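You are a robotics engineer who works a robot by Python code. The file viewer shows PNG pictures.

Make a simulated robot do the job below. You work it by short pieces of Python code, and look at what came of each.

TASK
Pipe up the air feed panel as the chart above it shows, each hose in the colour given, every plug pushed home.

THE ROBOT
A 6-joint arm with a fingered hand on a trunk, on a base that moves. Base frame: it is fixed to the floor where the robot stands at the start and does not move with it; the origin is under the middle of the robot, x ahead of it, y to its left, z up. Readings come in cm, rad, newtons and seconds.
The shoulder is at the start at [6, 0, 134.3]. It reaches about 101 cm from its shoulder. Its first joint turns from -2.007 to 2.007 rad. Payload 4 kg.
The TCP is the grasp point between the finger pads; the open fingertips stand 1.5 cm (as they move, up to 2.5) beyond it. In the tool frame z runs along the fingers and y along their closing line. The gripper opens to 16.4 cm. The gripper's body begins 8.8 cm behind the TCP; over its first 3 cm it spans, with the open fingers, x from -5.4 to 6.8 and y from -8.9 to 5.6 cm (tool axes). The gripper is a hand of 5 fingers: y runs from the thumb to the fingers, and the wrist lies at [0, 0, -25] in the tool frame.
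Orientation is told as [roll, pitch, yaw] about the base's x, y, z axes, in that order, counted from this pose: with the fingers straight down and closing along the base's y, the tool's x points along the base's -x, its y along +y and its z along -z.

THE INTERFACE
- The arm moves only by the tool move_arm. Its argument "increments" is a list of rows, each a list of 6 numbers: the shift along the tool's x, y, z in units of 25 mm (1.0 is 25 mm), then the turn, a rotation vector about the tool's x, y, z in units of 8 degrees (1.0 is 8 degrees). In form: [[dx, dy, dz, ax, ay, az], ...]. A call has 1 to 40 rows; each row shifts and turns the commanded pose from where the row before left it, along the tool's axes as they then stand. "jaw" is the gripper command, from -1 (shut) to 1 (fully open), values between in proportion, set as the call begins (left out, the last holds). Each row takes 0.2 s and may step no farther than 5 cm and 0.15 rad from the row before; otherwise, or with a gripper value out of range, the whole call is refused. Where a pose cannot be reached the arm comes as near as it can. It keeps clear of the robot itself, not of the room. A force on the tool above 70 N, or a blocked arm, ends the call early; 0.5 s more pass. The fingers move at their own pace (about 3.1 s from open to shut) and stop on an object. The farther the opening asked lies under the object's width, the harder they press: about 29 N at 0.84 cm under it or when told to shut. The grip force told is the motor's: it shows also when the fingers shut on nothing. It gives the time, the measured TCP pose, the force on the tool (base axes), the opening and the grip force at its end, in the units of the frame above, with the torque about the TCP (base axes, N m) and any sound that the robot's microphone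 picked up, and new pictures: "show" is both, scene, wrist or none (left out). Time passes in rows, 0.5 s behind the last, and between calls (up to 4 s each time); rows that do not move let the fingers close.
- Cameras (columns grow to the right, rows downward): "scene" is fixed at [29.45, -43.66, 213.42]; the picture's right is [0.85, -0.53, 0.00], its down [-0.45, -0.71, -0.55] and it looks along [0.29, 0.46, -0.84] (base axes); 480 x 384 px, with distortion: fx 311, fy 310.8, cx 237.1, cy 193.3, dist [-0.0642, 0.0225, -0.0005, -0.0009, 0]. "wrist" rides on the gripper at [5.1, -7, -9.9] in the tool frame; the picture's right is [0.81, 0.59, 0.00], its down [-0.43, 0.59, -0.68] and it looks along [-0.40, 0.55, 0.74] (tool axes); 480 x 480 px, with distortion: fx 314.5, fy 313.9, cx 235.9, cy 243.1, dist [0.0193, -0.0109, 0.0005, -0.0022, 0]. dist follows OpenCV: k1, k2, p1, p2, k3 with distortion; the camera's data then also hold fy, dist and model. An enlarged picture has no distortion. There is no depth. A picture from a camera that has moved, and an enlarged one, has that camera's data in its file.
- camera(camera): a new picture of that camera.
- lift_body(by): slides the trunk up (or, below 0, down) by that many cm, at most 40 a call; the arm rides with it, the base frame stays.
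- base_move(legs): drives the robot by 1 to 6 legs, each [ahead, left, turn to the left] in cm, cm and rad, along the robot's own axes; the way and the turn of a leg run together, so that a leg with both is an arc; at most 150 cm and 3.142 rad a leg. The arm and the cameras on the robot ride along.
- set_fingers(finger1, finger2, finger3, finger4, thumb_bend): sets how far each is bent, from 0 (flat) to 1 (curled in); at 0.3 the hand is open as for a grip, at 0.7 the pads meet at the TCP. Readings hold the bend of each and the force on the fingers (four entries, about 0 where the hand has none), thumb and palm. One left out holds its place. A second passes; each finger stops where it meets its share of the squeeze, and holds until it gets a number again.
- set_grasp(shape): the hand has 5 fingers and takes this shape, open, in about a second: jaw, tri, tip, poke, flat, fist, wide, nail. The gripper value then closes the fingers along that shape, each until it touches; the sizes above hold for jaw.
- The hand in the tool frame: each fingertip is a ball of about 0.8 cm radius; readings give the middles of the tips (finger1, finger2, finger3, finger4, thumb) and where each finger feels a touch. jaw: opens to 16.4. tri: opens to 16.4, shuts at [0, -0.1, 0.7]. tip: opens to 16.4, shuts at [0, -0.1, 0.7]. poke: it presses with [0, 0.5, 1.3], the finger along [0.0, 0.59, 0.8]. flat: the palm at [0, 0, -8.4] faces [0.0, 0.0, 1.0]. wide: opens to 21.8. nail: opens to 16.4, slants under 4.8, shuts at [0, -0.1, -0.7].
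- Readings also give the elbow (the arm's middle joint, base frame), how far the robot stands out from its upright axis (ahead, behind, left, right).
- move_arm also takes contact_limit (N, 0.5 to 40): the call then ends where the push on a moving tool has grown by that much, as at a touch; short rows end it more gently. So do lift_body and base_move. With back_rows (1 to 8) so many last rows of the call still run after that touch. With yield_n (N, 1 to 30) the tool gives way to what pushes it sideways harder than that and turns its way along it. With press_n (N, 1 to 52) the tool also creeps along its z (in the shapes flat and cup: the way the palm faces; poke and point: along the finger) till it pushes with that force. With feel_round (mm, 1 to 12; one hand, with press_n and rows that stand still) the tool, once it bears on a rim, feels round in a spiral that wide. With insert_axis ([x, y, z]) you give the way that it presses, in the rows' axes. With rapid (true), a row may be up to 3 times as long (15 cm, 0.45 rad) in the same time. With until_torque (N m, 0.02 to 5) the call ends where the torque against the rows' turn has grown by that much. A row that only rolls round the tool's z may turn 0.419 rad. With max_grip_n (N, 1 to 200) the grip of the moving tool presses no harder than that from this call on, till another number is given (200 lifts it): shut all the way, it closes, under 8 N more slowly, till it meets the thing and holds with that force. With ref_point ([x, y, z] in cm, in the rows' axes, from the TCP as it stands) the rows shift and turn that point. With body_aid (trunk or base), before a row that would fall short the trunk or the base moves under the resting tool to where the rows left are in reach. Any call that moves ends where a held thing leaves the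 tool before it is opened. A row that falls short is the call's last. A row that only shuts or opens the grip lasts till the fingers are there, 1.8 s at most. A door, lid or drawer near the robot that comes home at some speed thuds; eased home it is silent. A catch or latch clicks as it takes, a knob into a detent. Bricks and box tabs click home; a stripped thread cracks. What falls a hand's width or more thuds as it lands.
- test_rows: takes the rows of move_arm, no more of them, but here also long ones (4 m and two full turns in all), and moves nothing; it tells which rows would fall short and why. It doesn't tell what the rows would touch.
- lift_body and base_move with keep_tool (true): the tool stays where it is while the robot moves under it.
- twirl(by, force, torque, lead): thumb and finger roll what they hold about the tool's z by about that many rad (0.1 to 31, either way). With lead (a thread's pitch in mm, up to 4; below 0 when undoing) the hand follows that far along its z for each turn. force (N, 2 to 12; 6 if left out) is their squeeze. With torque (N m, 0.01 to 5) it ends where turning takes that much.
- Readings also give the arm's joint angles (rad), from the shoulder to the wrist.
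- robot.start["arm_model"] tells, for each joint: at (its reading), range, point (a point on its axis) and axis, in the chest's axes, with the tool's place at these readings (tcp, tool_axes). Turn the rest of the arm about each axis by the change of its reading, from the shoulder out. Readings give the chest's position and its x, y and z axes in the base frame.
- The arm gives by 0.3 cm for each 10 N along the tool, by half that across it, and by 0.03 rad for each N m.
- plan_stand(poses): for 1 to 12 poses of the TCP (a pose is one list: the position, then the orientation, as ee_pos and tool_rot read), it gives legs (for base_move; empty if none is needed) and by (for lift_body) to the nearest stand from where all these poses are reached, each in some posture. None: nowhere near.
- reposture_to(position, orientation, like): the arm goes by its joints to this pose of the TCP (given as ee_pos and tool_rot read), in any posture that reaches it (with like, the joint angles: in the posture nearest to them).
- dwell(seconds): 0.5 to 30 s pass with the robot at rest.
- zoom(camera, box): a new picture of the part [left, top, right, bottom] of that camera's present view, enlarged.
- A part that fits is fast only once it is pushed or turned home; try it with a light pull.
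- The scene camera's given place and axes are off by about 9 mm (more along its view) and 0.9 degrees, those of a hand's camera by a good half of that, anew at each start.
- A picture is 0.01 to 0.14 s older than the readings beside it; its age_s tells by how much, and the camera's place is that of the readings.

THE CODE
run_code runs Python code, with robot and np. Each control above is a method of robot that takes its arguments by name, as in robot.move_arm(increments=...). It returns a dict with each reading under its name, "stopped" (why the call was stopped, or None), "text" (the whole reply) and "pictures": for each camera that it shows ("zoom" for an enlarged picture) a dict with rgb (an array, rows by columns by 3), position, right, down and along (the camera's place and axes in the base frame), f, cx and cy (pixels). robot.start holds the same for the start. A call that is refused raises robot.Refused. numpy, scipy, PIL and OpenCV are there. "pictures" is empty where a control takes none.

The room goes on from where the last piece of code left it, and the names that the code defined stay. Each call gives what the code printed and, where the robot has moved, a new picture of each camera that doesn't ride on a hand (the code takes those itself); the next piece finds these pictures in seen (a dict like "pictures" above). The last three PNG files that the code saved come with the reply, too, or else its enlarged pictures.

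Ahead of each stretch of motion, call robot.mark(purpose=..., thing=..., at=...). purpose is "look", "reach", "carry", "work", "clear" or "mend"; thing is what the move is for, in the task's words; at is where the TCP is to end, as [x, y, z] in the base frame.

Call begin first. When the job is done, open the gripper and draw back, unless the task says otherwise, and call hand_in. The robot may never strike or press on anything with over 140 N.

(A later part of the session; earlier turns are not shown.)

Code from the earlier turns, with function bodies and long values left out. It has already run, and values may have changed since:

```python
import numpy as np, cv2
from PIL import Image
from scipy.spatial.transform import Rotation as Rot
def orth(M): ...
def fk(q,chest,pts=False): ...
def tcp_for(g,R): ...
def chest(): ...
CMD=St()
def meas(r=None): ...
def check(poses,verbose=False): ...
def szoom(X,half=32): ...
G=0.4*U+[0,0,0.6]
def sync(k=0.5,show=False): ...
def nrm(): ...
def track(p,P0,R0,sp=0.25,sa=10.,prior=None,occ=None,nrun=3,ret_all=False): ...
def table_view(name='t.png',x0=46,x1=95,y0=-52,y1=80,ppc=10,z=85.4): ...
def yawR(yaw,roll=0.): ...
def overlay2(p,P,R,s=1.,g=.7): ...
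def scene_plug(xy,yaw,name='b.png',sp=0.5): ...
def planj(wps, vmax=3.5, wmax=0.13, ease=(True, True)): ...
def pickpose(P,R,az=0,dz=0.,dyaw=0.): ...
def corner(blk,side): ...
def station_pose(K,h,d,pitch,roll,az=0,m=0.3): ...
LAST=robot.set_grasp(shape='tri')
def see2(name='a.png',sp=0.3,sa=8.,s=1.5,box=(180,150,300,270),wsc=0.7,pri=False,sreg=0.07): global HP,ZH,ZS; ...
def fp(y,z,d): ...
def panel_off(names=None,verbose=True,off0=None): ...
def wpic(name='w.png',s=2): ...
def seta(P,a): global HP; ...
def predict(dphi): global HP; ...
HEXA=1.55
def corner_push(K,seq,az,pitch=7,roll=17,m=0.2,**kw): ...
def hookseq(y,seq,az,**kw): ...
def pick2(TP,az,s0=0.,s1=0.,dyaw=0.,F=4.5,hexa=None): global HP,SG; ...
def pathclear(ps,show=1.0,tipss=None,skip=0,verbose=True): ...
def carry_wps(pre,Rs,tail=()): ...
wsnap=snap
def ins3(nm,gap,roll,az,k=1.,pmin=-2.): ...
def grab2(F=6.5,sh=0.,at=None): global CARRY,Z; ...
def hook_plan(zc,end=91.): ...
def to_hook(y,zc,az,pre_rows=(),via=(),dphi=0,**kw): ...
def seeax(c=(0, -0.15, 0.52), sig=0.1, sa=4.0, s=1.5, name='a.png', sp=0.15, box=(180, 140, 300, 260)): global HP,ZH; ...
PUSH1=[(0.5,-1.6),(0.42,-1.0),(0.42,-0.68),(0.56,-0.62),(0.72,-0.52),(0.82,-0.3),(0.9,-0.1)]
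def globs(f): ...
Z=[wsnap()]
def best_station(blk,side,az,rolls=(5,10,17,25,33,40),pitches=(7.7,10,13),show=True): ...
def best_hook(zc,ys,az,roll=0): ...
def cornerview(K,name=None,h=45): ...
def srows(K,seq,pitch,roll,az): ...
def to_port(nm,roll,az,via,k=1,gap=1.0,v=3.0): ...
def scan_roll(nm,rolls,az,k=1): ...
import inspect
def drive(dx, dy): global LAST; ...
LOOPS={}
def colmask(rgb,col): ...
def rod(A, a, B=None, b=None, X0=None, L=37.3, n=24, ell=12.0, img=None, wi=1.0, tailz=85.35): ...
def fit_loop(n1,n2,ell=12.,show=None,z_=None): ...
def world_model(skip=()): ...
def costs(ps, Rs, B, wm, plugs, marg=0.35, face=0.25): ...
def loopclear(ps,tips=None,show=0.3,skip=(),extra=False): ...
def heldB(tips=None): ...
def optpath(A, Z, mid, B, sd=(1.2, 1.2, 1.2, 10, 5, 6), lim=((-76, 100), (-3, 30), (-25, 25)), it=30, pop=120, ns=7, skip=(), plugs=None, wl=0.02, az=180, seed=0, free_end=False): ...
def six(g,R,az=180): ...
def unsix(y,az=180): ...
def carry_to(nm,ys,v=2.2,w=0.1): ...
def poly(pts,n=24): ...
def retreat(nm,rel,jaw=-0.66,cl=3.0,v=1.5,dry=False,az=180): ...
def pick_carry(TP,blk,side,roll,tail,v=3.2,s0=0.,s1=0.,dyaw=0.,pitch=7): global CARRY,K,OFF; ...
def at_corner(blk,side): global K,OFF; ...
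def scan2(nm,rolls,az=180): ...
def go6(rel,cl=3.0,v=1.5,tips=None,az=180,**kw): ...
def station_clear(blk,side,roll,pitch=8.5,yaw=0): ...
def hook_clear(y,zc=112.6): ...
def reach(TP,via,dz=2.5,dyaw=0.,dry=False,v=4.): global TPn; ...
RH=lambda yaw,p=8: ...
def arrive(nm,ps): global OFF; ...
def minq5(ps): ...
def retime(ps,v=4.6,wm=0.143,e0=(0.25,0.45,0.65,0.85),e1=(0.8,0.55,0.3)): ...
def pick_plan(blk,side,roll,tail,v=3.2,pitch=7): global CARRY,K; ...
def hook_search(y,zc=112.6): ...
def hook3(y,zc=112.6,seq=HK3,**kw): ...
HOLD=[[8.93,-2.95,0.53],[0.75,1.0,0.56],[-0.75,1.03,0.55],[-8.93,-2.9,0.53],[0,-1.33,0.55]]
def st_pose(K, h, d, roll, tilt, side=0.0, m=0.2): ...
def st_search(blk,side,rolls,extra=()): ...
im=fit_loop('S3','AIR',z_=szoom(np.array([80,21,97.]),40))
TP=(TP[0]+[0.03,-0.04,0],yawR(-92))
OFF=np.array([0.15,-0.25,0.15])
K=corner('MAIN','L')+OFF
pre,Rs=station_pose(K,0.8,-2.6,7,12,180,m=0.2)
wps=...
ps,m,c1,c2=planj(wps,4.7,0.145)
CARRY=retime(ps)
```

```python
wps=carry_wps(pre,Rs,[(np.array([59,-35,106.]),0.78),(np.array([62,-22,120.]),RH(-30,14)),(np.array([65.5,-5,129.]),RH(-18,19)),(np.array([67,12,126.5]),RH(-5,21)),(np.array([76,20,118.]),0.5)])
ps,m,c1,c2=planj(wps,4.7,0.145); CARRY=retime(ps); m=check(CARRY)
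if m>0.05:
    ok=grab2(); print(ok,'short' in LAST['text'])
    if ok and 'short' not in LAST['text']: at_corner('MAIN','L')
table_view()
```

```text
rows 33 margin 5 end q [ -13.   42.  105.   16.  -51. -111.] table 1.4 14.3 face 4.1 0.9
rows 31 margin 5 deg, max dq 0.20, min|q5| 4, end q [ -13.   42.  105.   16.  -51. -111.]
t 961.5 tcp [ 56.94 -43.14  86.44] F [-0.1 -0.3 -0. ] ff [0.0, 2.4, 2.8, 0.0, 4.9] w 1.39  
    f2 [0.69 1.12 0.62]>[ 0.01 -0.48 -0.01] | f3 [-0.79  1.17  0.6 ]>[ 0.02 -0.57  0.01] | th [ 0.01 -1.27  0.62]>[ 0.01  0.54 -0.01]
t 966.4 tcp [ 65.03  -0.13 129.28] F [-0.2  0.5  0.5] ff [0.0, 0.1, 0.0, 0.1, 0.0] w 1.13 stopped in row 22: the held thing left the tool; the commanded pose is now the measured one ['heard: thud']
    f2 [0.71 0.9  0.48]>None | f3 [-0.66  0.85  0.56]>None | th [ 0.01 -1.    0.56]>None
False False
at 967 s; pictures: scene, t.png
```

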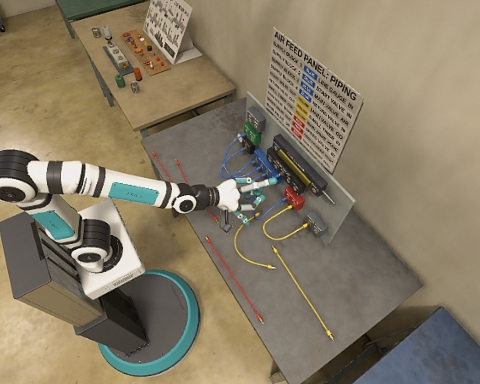

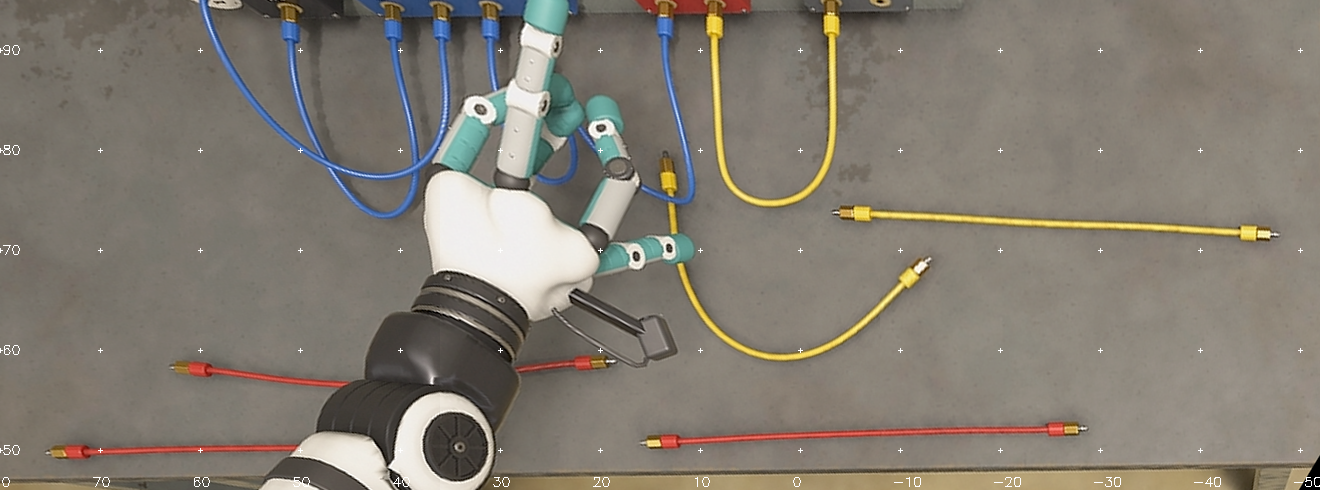

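```python
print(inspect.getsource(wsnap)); print(type(Z[0]))
z0=Z[0] if isinstance(Z[0],dict) else None
if z0 is not None:
    P0=np.array([-HEXA,-0.22,0.92]); s,P_,R_=track(z0,P0,yawR(180),0.15,5,None); print(s,P_.round(2),R_[:,0].round(3)); Image.fromarray(overlay2(z0,P_,R_,1.5,.6)).save('a.png')
else: Image.fromarray(Z[0]).save('a.png')
TP=scene_plug((68.7,-12.7),-42,sp=0.8)
Image.fromarray(cv2.resize(szoom(np.array([76,12,86.]),14)['rgb'],None,fx=1.5,fy=1.5,interpolation=cv2.INTER_CUBIC)).save('c.png')
```

```text
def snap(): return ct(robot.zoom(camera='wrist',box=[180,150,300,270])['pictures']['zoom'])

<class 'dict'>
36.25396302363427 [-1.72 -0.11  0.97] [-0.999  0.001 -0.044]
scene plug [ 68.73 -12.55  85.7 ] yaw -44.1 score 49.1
at 967 s; pictures: a.png, b.png, c.png
```

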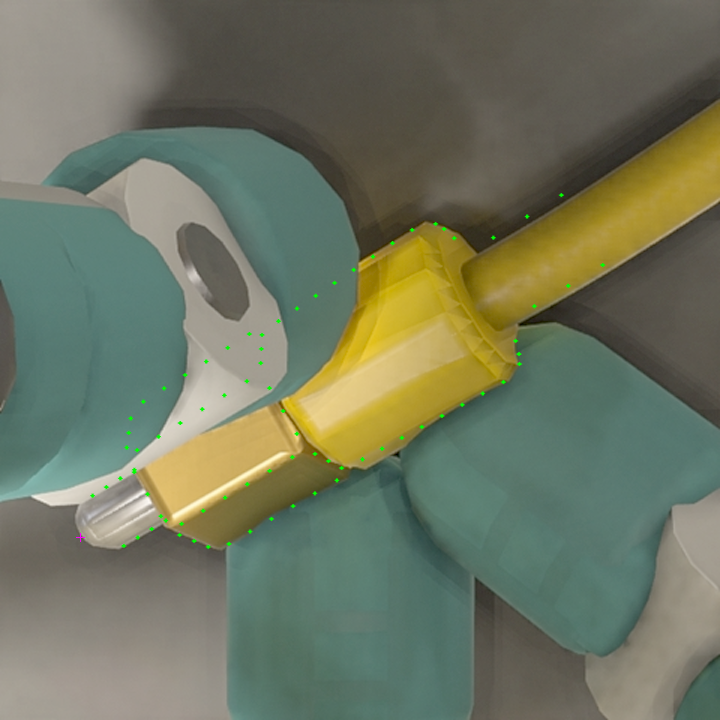

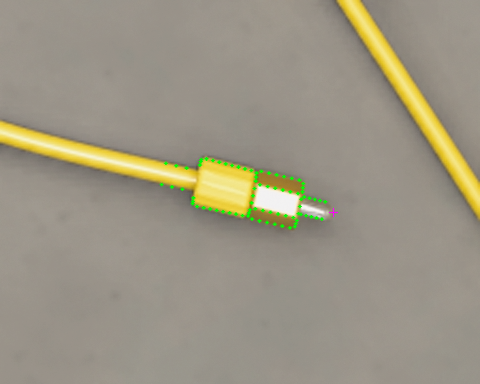

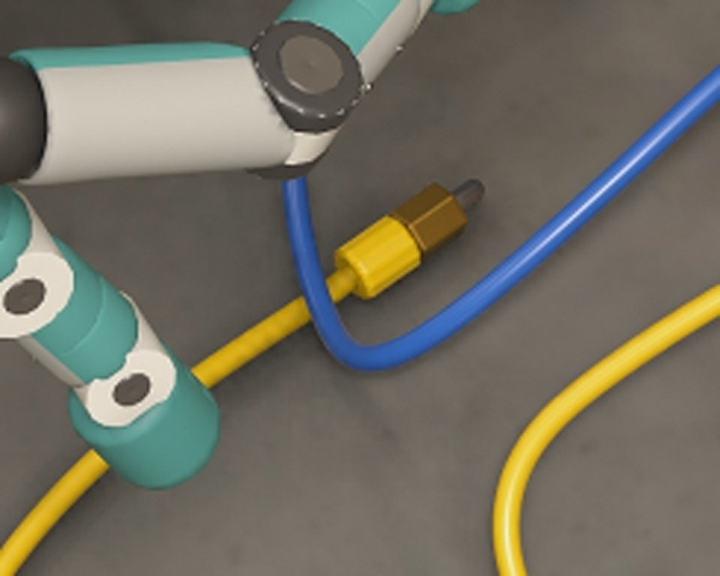

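```python
robot.mark(purpose='mend',thing='dropped yellow hose',at=list(map(float,pickpose(*TP,180,0)[0])))
CMD.R=Rot.from_matrix([meas()[1],orth(fk(np.array(LAST['joint angles']),chest())[1])]).mean().as_matrix(); sync(1.0)
drive(-3.3,12.4)
TP=reach(TP,[((65,2,115),0.45),((67,-8,101),0.85)],dyaw=-6,dry=True)
g,R=pickpose(*TP,180,0,-6); p=tcp_for(g,R)
for t in ([-11.3,-3.6,-0.9],[-8.93,-2.86,0.53],[11.3,-3.6,-0.9],[8.96,-2.94,0.55]): print((p+R@np.array(t)).round(2))
```

```text
None [2.67, 29.55, 0.004] [61.66, 12.42, 129.4] [2.9, 29.26, 121.77]
rows 15 margin 7 end q [ 34.  69.  50.  -0.  60. -74.] table 6.5 2.4 face 16.6 16.6
rows 15 margin 7 deg, max dq 0.19, min|q5| 3, end q [ 34.  69.  50.  -0.  60. -74.]
clear {}
loops {}
at the pick: margin 22 loops {}
not run
[ 72.25 -22.32  87.4 ]
[ 71.3  -20.03  85.97]
[57.76 -4.98 87.4 ]
[59.77 -6.35 85.95]
at 969 s; pictures: scene
```

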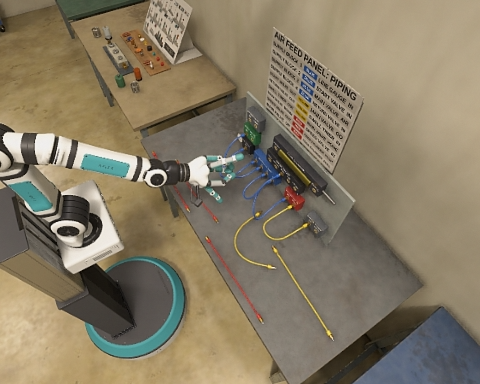

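```python
TP=reach(TP,[((65,2,115),0.45),((67,-8,101),0.85)],dyaw=-6); wpic()
```

```text
rows 15 margin 7 end q [ 34.  69.  50.  -0.  60. -74.] table 6.5 2.4 face 16.6 16.6
rows 15 margin 7 deg, max dq 0.19, min|q5| 3, end q [ 34.  69.  50.  -0.  60. -74.]
clear {}
loops {}
at the pick: margin 22 loops {}
t 972.8 tcp [ 67.77 -11.34  89.  ] F [-1.2  0.2  0. ] ff [0.1, 0.0, 0.0, 0.0, 0.0] w 2.97  
wrist plug [ 68.5  -12.53  85.69] d [-0.22  0.02 -0.02] yaw -43.3 score 35.2 meas-cmd [-0.04 -0.09 -0.09]
at 973 s; pictures: scene, a.png, w.png
```

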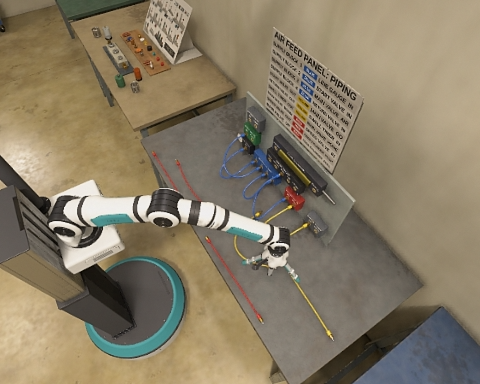

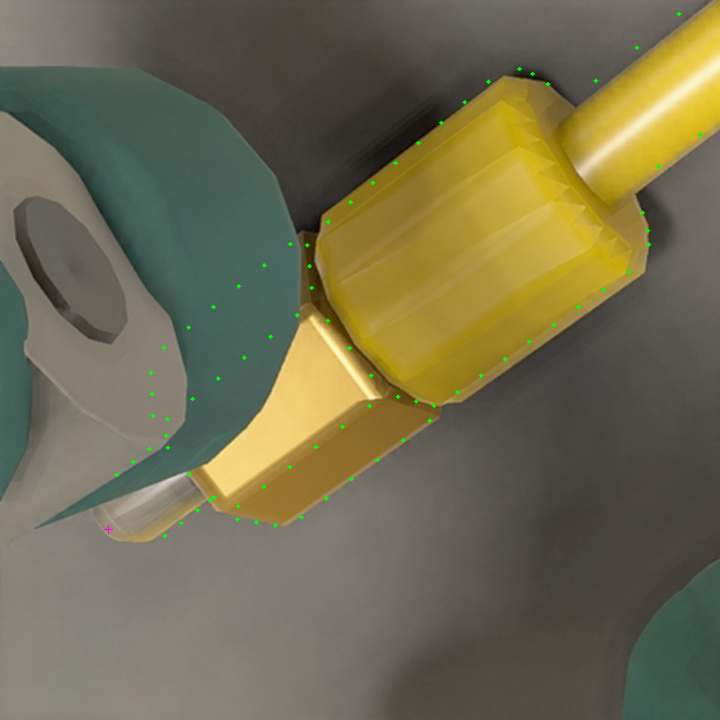

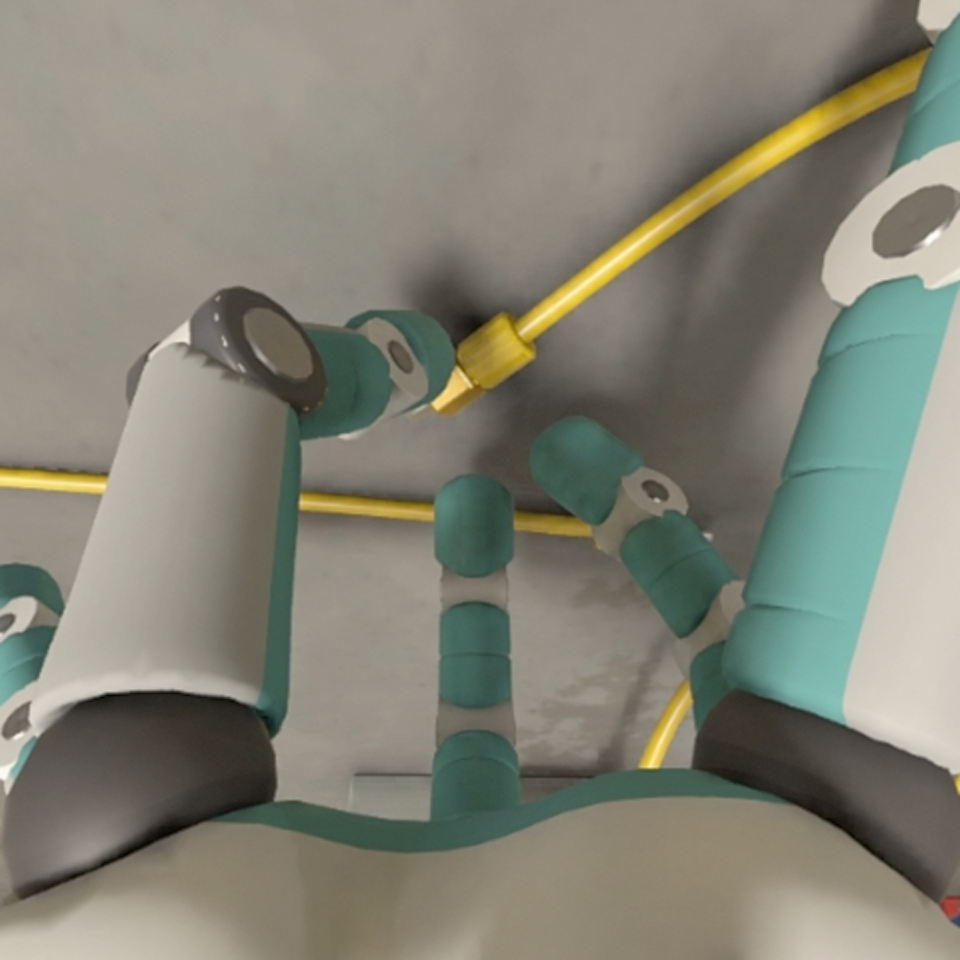

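```python
TP=(TP[0]+[0.0,0.0,0],yawR(-44)); pick2(TP,180,dyaw=-6)
OFF=np.array([0.1,-0.25,0.15]); K=corner('MAIN','L')+OFF; pre,Rs=station_pose(K,0.8,-2.6,7,12,180,m=0.2)
wps=carry_wps(pre,Rs,[(np.array([61.5,-6,106.]),0.8),(np.array([59.5,-2,118.]),RH(-32,7)),(np.array([62.5,5,128.5]),RH(-23,4)),(np.array([66.5,12.5,126.5]),RH(-14,5)),(np.array([76,20,118.]),0.5)])
ps,m,c1,c2=planj(wps,4.2,0.145); CARRY=retime(ps,4.2); m=check(CARRY); pathclear(CARRY,1.5,(HOLD,),skip=4); loopclear(CARRY[2:],HOLD)
print([ six(p+R_@G,R_).round(0).tolist() for p,R_ in CARRY[::3]])
```

```text
touch at 85.78 [0.0, 0.0, 0.4, 0.0, 1.9, 0.0] [-1.0, 0.2, 2.4]     f2 [1.31 1.75 0.57]>None | f3 [-1.23  1.83  0.65]>[ 0.05 -0.12  0.85] | th [ 0.04 -2.19  0.52]>[ 0.01 -0.13  1.02]
rows 29 margin 6 end q [   1.   44.  102.   -2.  -49. -101.] table 1.2 14.3 face 4.1 0.9
rows 28 margin 6 deg, max dq 0.22, min|q5| 5, end q [   1.   44.  102.   -2.  -49. -101.]
clear {}
loops {}
[[67.0, -11.0, 87.0, 16.0, 90.0, -35.0], [67.0, -11.0, 91.0, 13.0, 75.0, -35.0], [66.0, -10.0, 94.0, 8.0, 51.0, -35.0], [62.0, -7.0, 103.0, 4.0, 28.0, -34.0], [60.0, -3.0, 115.0, 0.0, 9.0, -33.0], [61.0, 2.0, 126.0, 0.0, 4.0, -27.0], [66.0, 12.0, 127.0, -0.0, 5.0, -14.0], [74.0, 19.0, 120.0, -4.0, 6.0, -7.0], [83.0, 25.0, 113.0, -9.0, 7.0, -2.0], [88.0, 28.0, 110.0, -12.0, 7.0, -0.0]]
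at 975 s; pictures: scene
```

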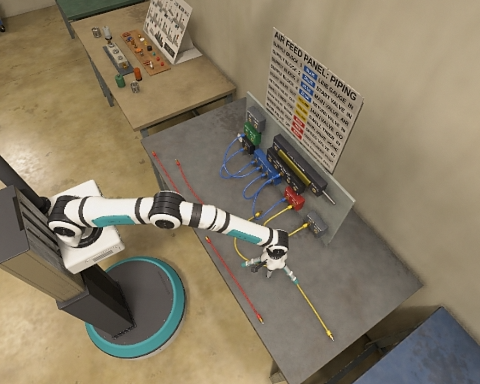

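```python
ok=grab2(); print(ok,'short' in LAST['text'])
if ok and 'short' not in LAST['text']: at_corner('MAIN','L')
table_view()
```

```text
t 975.6 tcp [ 67.53 -11.41  86.58] F [ 0.5 -0.8  2.9] ff [0.0, 0.1, 0.7, 0.0, 1.7] w 2.05 stopped in row 1: the held thing left the tool; the commanded pose is now the measured one 
    f2 [0.98 1.4  0.6 ]>None | f3 [-1.05  1.52  0.59]>[ 0.09 -0.21  0.93] | th [ 0.02 -1.67  0.55]>[ 0.01 -0.13  0.93]
odd pinch
False False
at 976 s; pictures: scene, t.png
```

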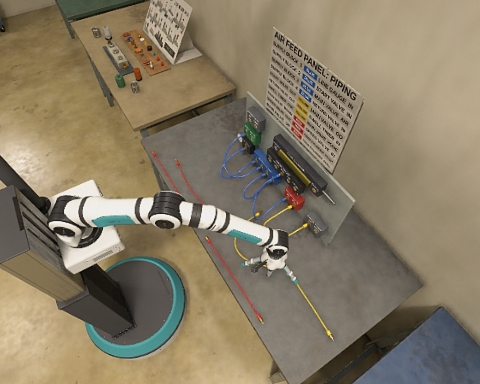

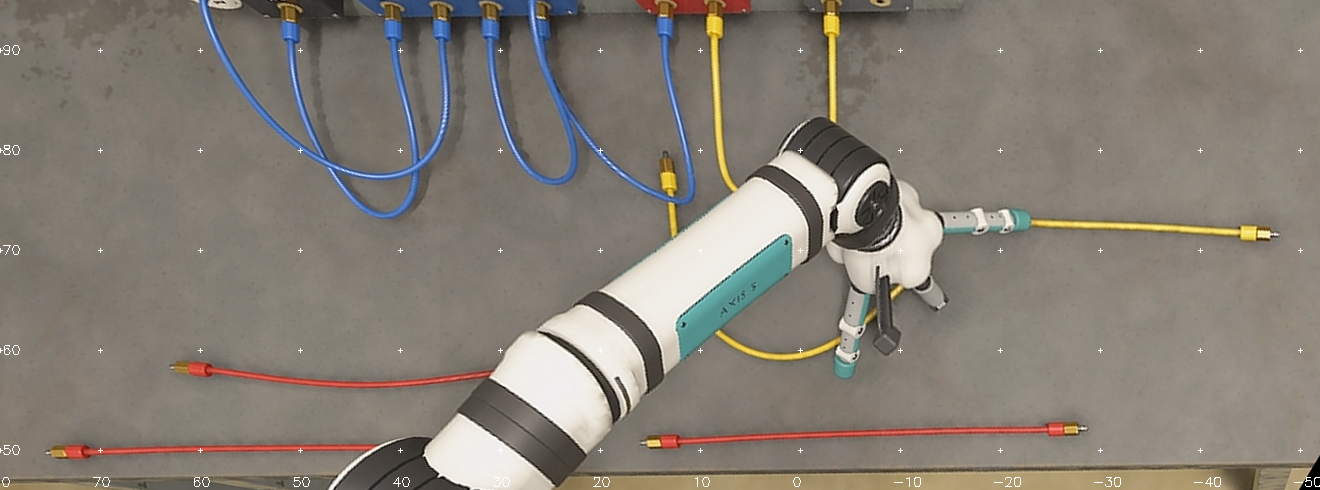

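```python
gp,Rp_=pickpose(*TP,180,0,-6); CMD.R=Rp_; pp=tcp_for(gp,Rp_); print(CMD.p-pp); CMD.p=np.r_[pp[:2],pp[2]-0.03]
LAST['wrist_force'][2]=0.
ok=grab2(); print(ok,'short' in LAST['text'])
if ok and 'short' not in LAST['text']: at_corner('MAIN','L')
table_view()
```

```text
[-0.012 -0.088  0.08 ]
t 976.7 tcp [ 67.54 -11.32  86.41] F [0.1 0.2 3.3] ff [0.1, 3.8, 2.0, 0.0, 6.8] w 1.52  
    f2 [0.77 1.03 0.66]>[-0.01 -0.46  0.15] | f3 [-0.81  1.25  0.62]>[ 0.01 -0.67 -0.01] | th [ 0.06 -1.35  0.61]>[-0.07  0.35  0.18]
t 983.4 tcp [ 87.3   28.18 110.34] F [-0.9  0.   0.1] ff [0.0, 3.3, 1.8, 0.1, 5.1] w 1.41  
    f2 [0.82 1.06 0.47]>[-0.03 -0.55  0.09] | f3 [-0.8   1.07  0.6 ]>[-0.12 -0.6   0.01] | th [ 0.08 -1.43  0.56]>[-0.09  0.64  0.14]
True False
PUSH [-0.06  0.17  0.16] 96% | GO [-0.02  0.15  0.17] 100% => off [-0.02  0.16  0.17] sd [0.06 0.03 0.03]
scores [63.9, 63.9] sreg [-0.01 -0.01] P [-1.52 -0.19  1.04] a [-0.998  0.054  0.043] phi 2.4 e 0.43 hexahead 1.58 | f2(n-0.47 d1.45 F3.3) f3(n-0.41 d1.36 F1.8) th(n-0.42 d1.23 F5.1)
at 983 s; pictures: scene, a.png, b.png, t.png
```

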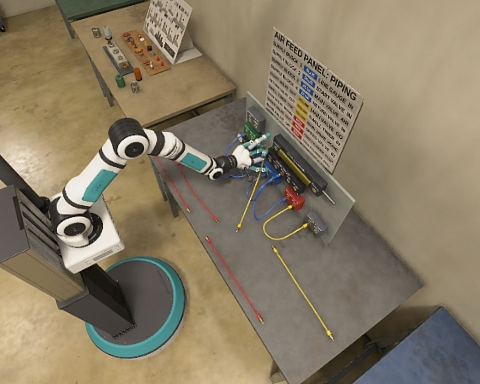

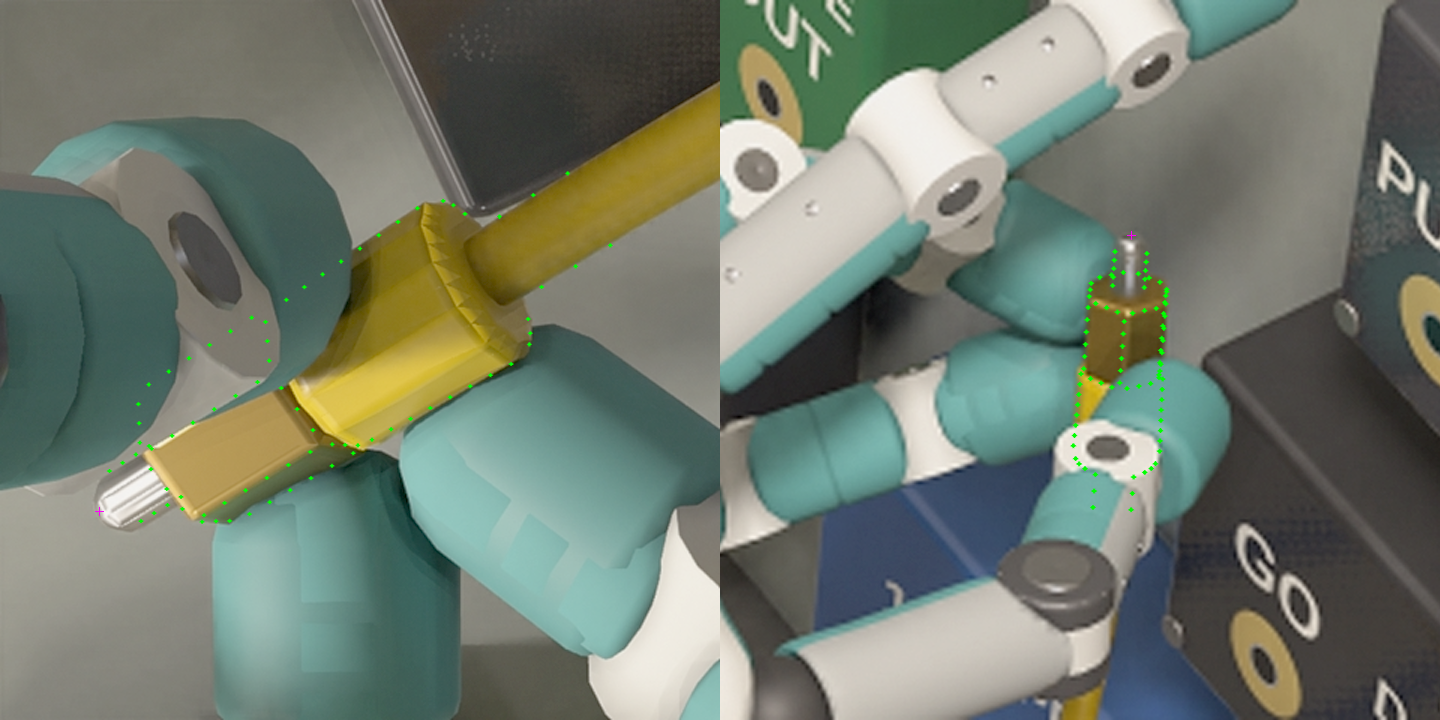

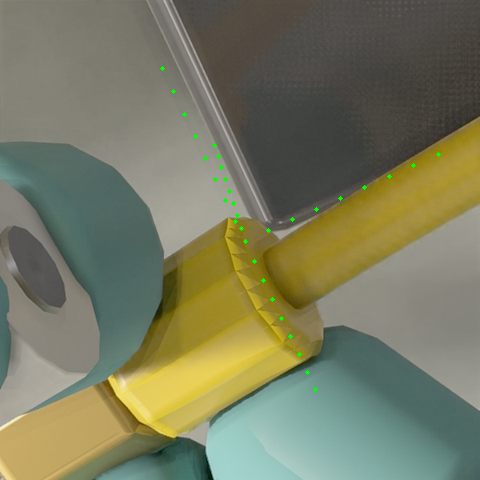

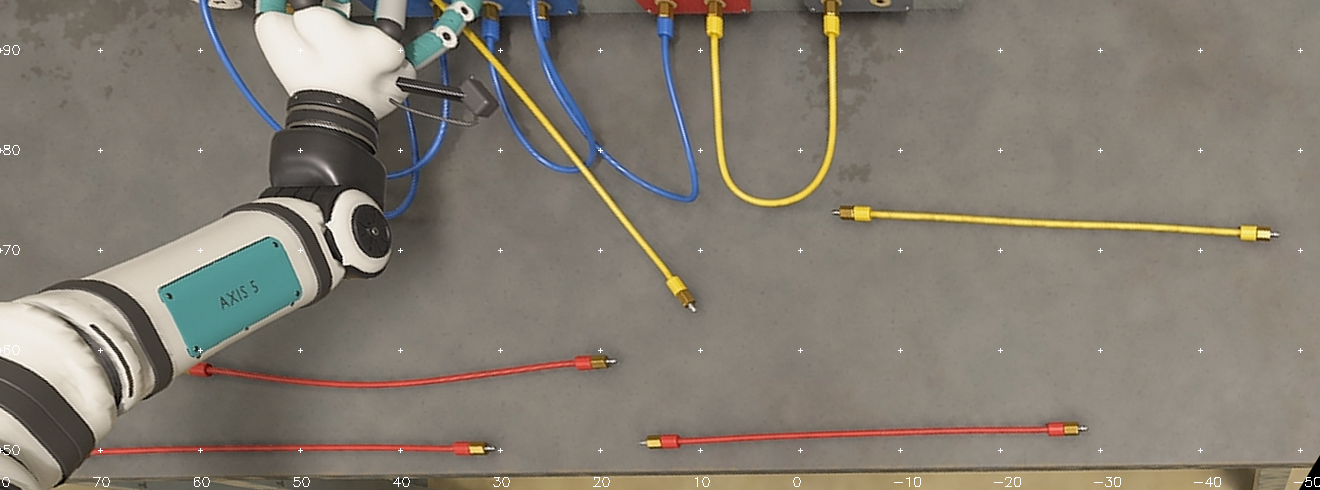

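```python
K=K+[0,0,-0.08]
robot.mark(purpose='work',thing='yellow hose plug: tip it in the fingers at the block corner',at=list(map(float,K-0.6*nrm())))
corner_push(K,PUSH1+[(.93,.08),(.95,.22),(.95,.34)],180,9,12); predict(36); im=see2(sp=.25,sa=9)
```

```text
t 985.6 tcp [ 90.14  28.65 110.07] F [-1.5  0.2  1.3] ff [0.3, 2.2, 1.9, 0.0, 3.7] w 1.29  
    f1 [ 8.96 -2.89  0.49]>[-0.08 -0.07  0.66] | f2 [0.65 0.8  0.54]>[-0.18 -0.34 -0.08] | f3 [-0.76  1.03  0.6 ]>[ 0.12 -0.44  0.15] | th [ 0.01 -1.14  0.51]>[-0.03  0.33 -0.1 ]
scores [53.4, 53.3] sreg [ 0.04 -0.07] P [-1.3  -0.26  1.3 ] a [-0.791  0.018  0.612] phi 37.7 e -0.18 hexahead 1.47 | f2(n0.59 d1.25 F2.2) f3(n-0.22 d1.33 F1.9) th(n0.18 d0.87 F3.7)
at 986 s; pictures: scene, a.png
```

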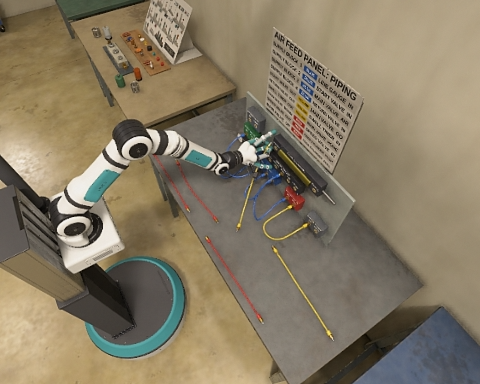

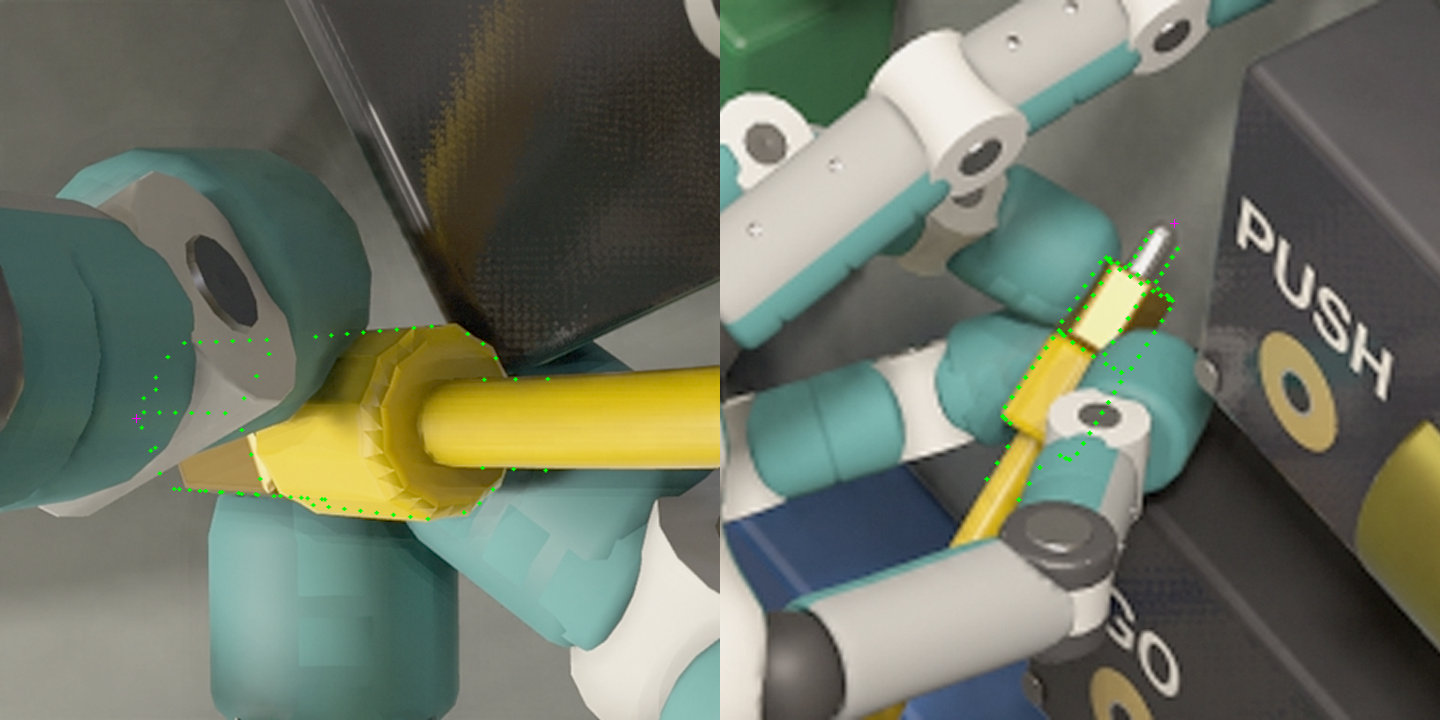

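```python
robot.mark(purpose='work',thing='yellow hose plug: straighten in the fingers under the block edge',at=list(map(float,fp(24.2,112.2,-2.4))))
to_hook(24.2,112.6,180,pre_rows=srows(K,[(.96,.42),(.96,.42)],9.8,12,180),via=[(27.6,None,-2.0)],dphi=1,jaw=-0.95,max_grip_n=7); OFF=panel_off(); im=see2(sp=.15,sa=5); _=hook_plan(112.6)
```

```text
clear {'f4-CYL': (0.14, 8), 'f2-MAIN': (0.43, 8)}
t 988.6 tcp [ 88.62  24.54 110.26] F [-0.3 -0.8 -0.4] ff [0.0, 2.1, 1.9, 0.0, 2.3] w 1.31  
    f2 [0.65 0.8  0.54]>[-0.4  -0.18 -0.09] | f3 [-0.76  1.03  0.6 ]>[ 0.25 -0.35  0.04] | th [ 0.01 -1.14  0.51]>[ 0.08  0.44 -0.06]
SPEED_OUT [-0.21 -0.15 -0.04] 88% | GO [0.01 0.01 0.03] 100% | DOWN [0.05 0.01 0.04] 96% => off [-0.04 -0.01  0.04] sd [0.06 0.04 0.02]
scores [55.0, 55.0] sreg [ 0.   -0.05] P [-1.18 -0.17  1.24] a [-0.768  0.065  0.637] phi 39.7 e -0.20 hexahead 1.33 | f2(n0.63 d1.25 F2.1) f3(n-0.23 d1.26 F1.9) th(n0.20 d0.90 F2.3)
hexahead 1.36 phi 40 pin centre in by 0.10 [[110.29, -1.0], [110.59, -1.0], [110.81, -1.23], [111.06, -1.42], [111.33, -1.56], [111.62, -1.56], [111.93, -1.56], [112.24, -1.56]]
at 989 s; pictures: scene, a.png
```

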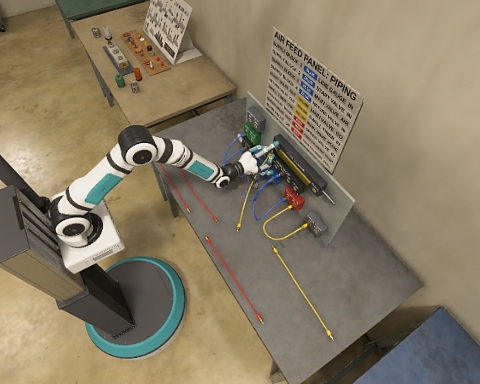

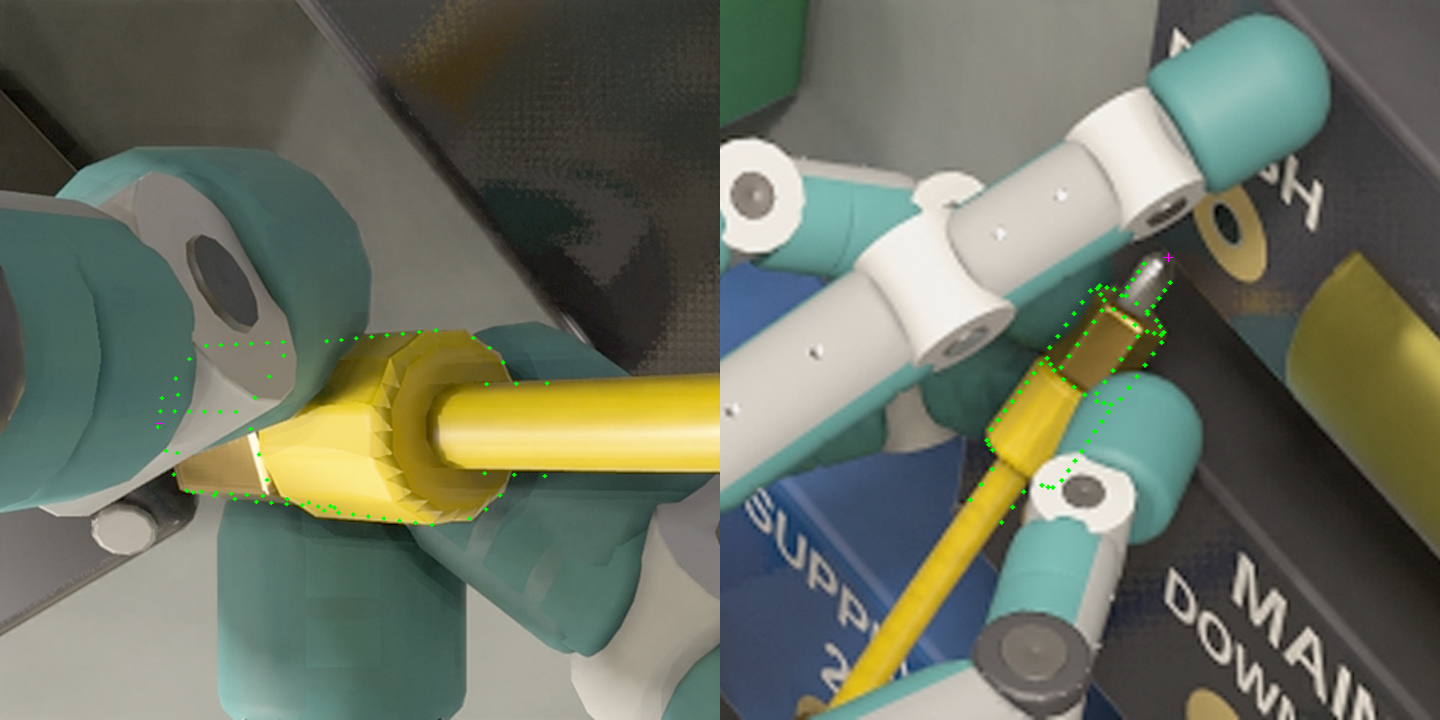

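```python
HK4=[(-2.3,-0.8,1.2,-3,4),(-2.18,-0.55,1,-5,6),(-1.93,-0.56,1,-5,6),(-1.73,-0.85,1,-4.5,5),(-1.5,-1.13,1,-3.5,4),(-1.25,-1.37,.9,-2.5,3),(-.98,-1.53,.8,-1.5,2),(-.68,-1.63,.6,-.5,1),(-.38,-1.66,.5,0,0)]
im=hook3(24.2,seq=HK4)
```

```text
clear {'f4-CYL': (0.18, 1), 'f2-MAIN': (0.19, 1), 'f3-CYL': (0.23, 2)}
t 991.0 tcp [ 88.02  24.36 112.27] F [ 0.8 -0.1 -2.5] ff [0.0, 2.4, 1.5, 0.0, 2.5] w 1.18  
    f2 [0.84 1.01 0.63]>[-0.59 -0.53  0.03] | f3 [-0.68  0.89  0.5 ]>[ 0.36 -0.23  0.01] | th [ 0.01 -0.93  0.46]>[ 0.    0.17 -0.01]
scores [27.5, 27.5, 27.5] P [ 0.03 -0.25  1.68] a [-0.015  0.011  1.   ] phi 89.2 e -0.00 hexahead 1.16 | f2(n0.80 d1.50 F2.4) f3(n-0.72 d1.36 F1.5) th(n-0.03 d0.67 F2.5)
at 991 s; pictures: scene, a.png
```

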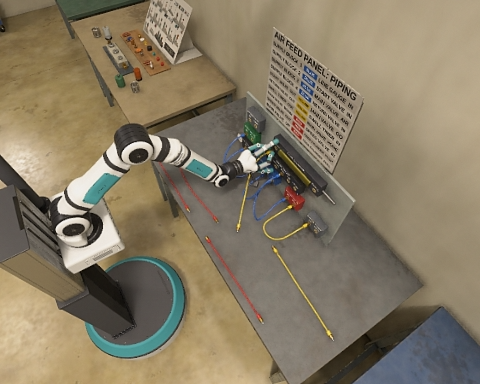

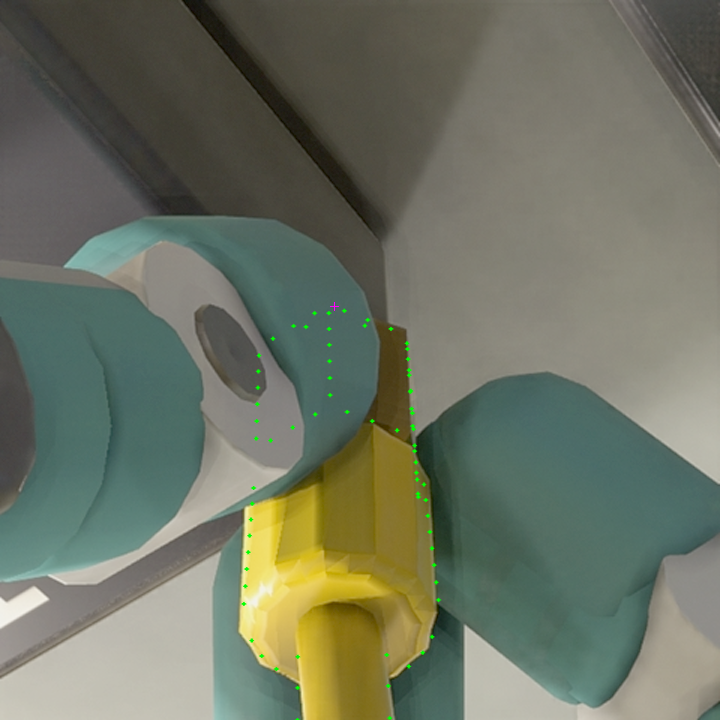

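```python
hookseq(24.2,[(112.18,-1.68,.5)]*2,180,max_grip_n=16); im=seeax()
NM='START_OUT'; seta([-0.02,-0.26,1.8],[-0.03,-0.02,1]); scan2(NM,(-76,-72,-68,-64,-60))
ROLL=-67; B=heldB(); Zs=six(*ins3(NM,1.0,ROLL,180,1)); A=six(fp(24.8,111.5,-3.5),CMD.R)
M=optpath(A,Zs,[Zs+[-1.5,-9,5.5,35,3,0],Zs+[-0.5,-3,1,5,0,0]],B,sd=(.5,.8,.8,5,2,3),wl=0.03,lim=((-73,100),(-2,30),(-25,25))); print((M-Zs).round(1))
ps,ok=carry_to(NM,[A]+list(M)+[Zs]); print(ok)
```

```text
t 995.9 tcp [ 88.    24.36 112.23] F [ 0.4  0.  -0.9] ff [0.0, 6.5, 5.1, 0.0, 8.7] w 1.17  
    f2 [0.84 1.01 0.63]>[-0.47 -0.44  0.06] | f3 [-0.68  0.89  0.5 ]>[ 0.38 -0.35 -0.03] | th [ 0.02 -1.09  0.51]>[-0.05  0.46 -0.01]
scores [32.4, 32.3, 32.3] P [ 0.11 -0.27  1.59] a [-0.064 -0.01   0.998] phi 86.4 e 0.13 hexahead 1.04 | f2(n0.67 d1.43 F6.5) f3(n-0.86 d1.43 F5.1) th(n-0.16 d0.85 F8.7)
-76 [ -12.   57.   93.   15.  -59. -174.] m-2 {'f4-START': 0.59} loops {'f3-START_IN': (-0.71, 'row 0', 'f32', '7cm'), 'pa-START_IN': (-0.24, 'row 0', 'palm', '9cm')}
-72 [ -12.   57.   93.   15.  -59. -169.] m3 {'f4-START': 0.43} loops {'f3-START_IN': (-0.99, 'row 0', 'f32', '7cm'), 'pa-START_IN': (-0.22, 'row 0', 'palm', '9cm')}
-68 [ -12.   57.   93.   15.  -59. -165.] m7 {'f4-START': 0.55} loops {'f3-START_IN': (-1.2, 'row 0', 'f32', '7cm'), 'pa-START_IN': (-0.2, 'row 0', 'palm', '9cm')}
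-64 [ -12.   57.   93.   14.  -59. -161.] m11 {'f3-plug START_IN': 0.57} loops {'f3-START_IN': (-1.24, 'row 0', 'f32', '6cm'), 'pa-START_IN': (-0.17, 'row 0', 'palm', '9cm')}
-60 [ -12.   57.   93.   14.  -59. -157.] m15 {'f3-plug START_IN': 0.31} loops {'f3-START_IN': (-1.0, 'row 0', 'f32', '5cm'), 'pa-START_IN': (-0.15, 'row 0', 'palm', '9cm')}
cost 2.25
[[-0.  -8.4  3.7 31.2 -0.2  1.6]
 [ 0.1 -1.4  0.  -3.6  0.   2. ]]
rows 16 margin 8 deg, max dq 0.11, min|q5| 56, end q [ -12.   55.   97.   15.  -61. -164.]
clear {}
loops {'f3-START_IN': (-1.07, 'row 15', 'f32', '7cm')}
True
at 996 s; pictures: scene, a.png
```

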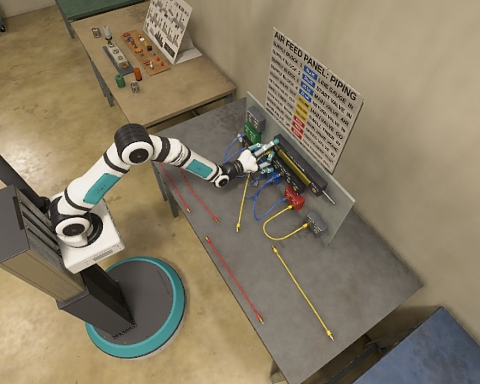

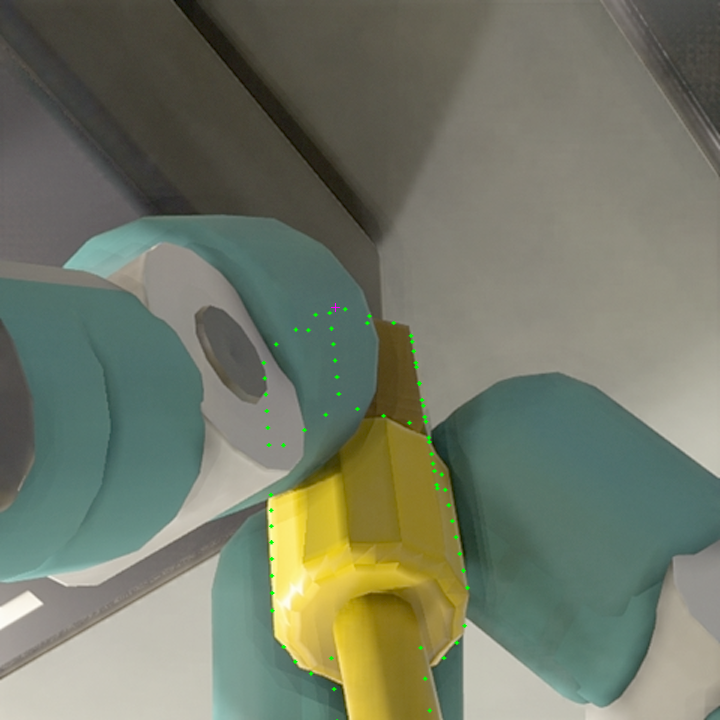

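```python
seta([0.05,-0.28,1.78],[-0.08,-0.02,1]); Z2=six(*ins3(NM,1.0,ROLL,180,1)); ps,ok=carry_to(NM,[A]+list(M-Zs+Z2+[[0,0,0,0,0,0],[0,0,0,2,0,0]])+[Z2])
if ok: arrive(NM,ps); table_view(x0=50,y0=0,y1=65,ppc=16)
```

```text
rows 16 margin 6 deg, max dq 0.11, min|q5| 56, end q [ -14.   55.   97.   19.  -60. -166.]
clear {}
loops {'f3-START_IN': (-0.89, 'row 14', 'f32', '7cm')}
t 999.7 tcp [ 86.34  40.41 103.92] F [ 0.5  0.2 -0.8] ff [0.0, 8.5, 8.5, 0.0, 12.9] w 1.16  
    f2 [0.84 1.01 0.63]>[-0.44 -0.38 -0.1 ] | f3 [-0.68  0.89  0.5 ]>[ 0.45 -0.4  -0.06] | th [ 0.   -1.05  0.52]>[-0.02  0.5   0.  ]
START_OUT [-0.03  0.07  0.17] 58% => off [-0.03  0.06  0.16] sd [0.19 0.11 0.1 ]
scores [46.5, 46.5] sreg [ 0.   -0.02] P [ 0.   -0.11  1.79] a [-0.102 -0.015  0.995] phi 84.1 e 0.09 hexahead 1.24 | f2(n0.71 d1.31 F8.5) f3(n-0.81 d1.27 F8.5) th(n-0.13 d0.97 F12.9)
pin end: gap 0.89 left 0.04 up -0.25 | tilt left 1.3 up 0.3
at 1005 s; pictures: scene, a.png, t.png
```

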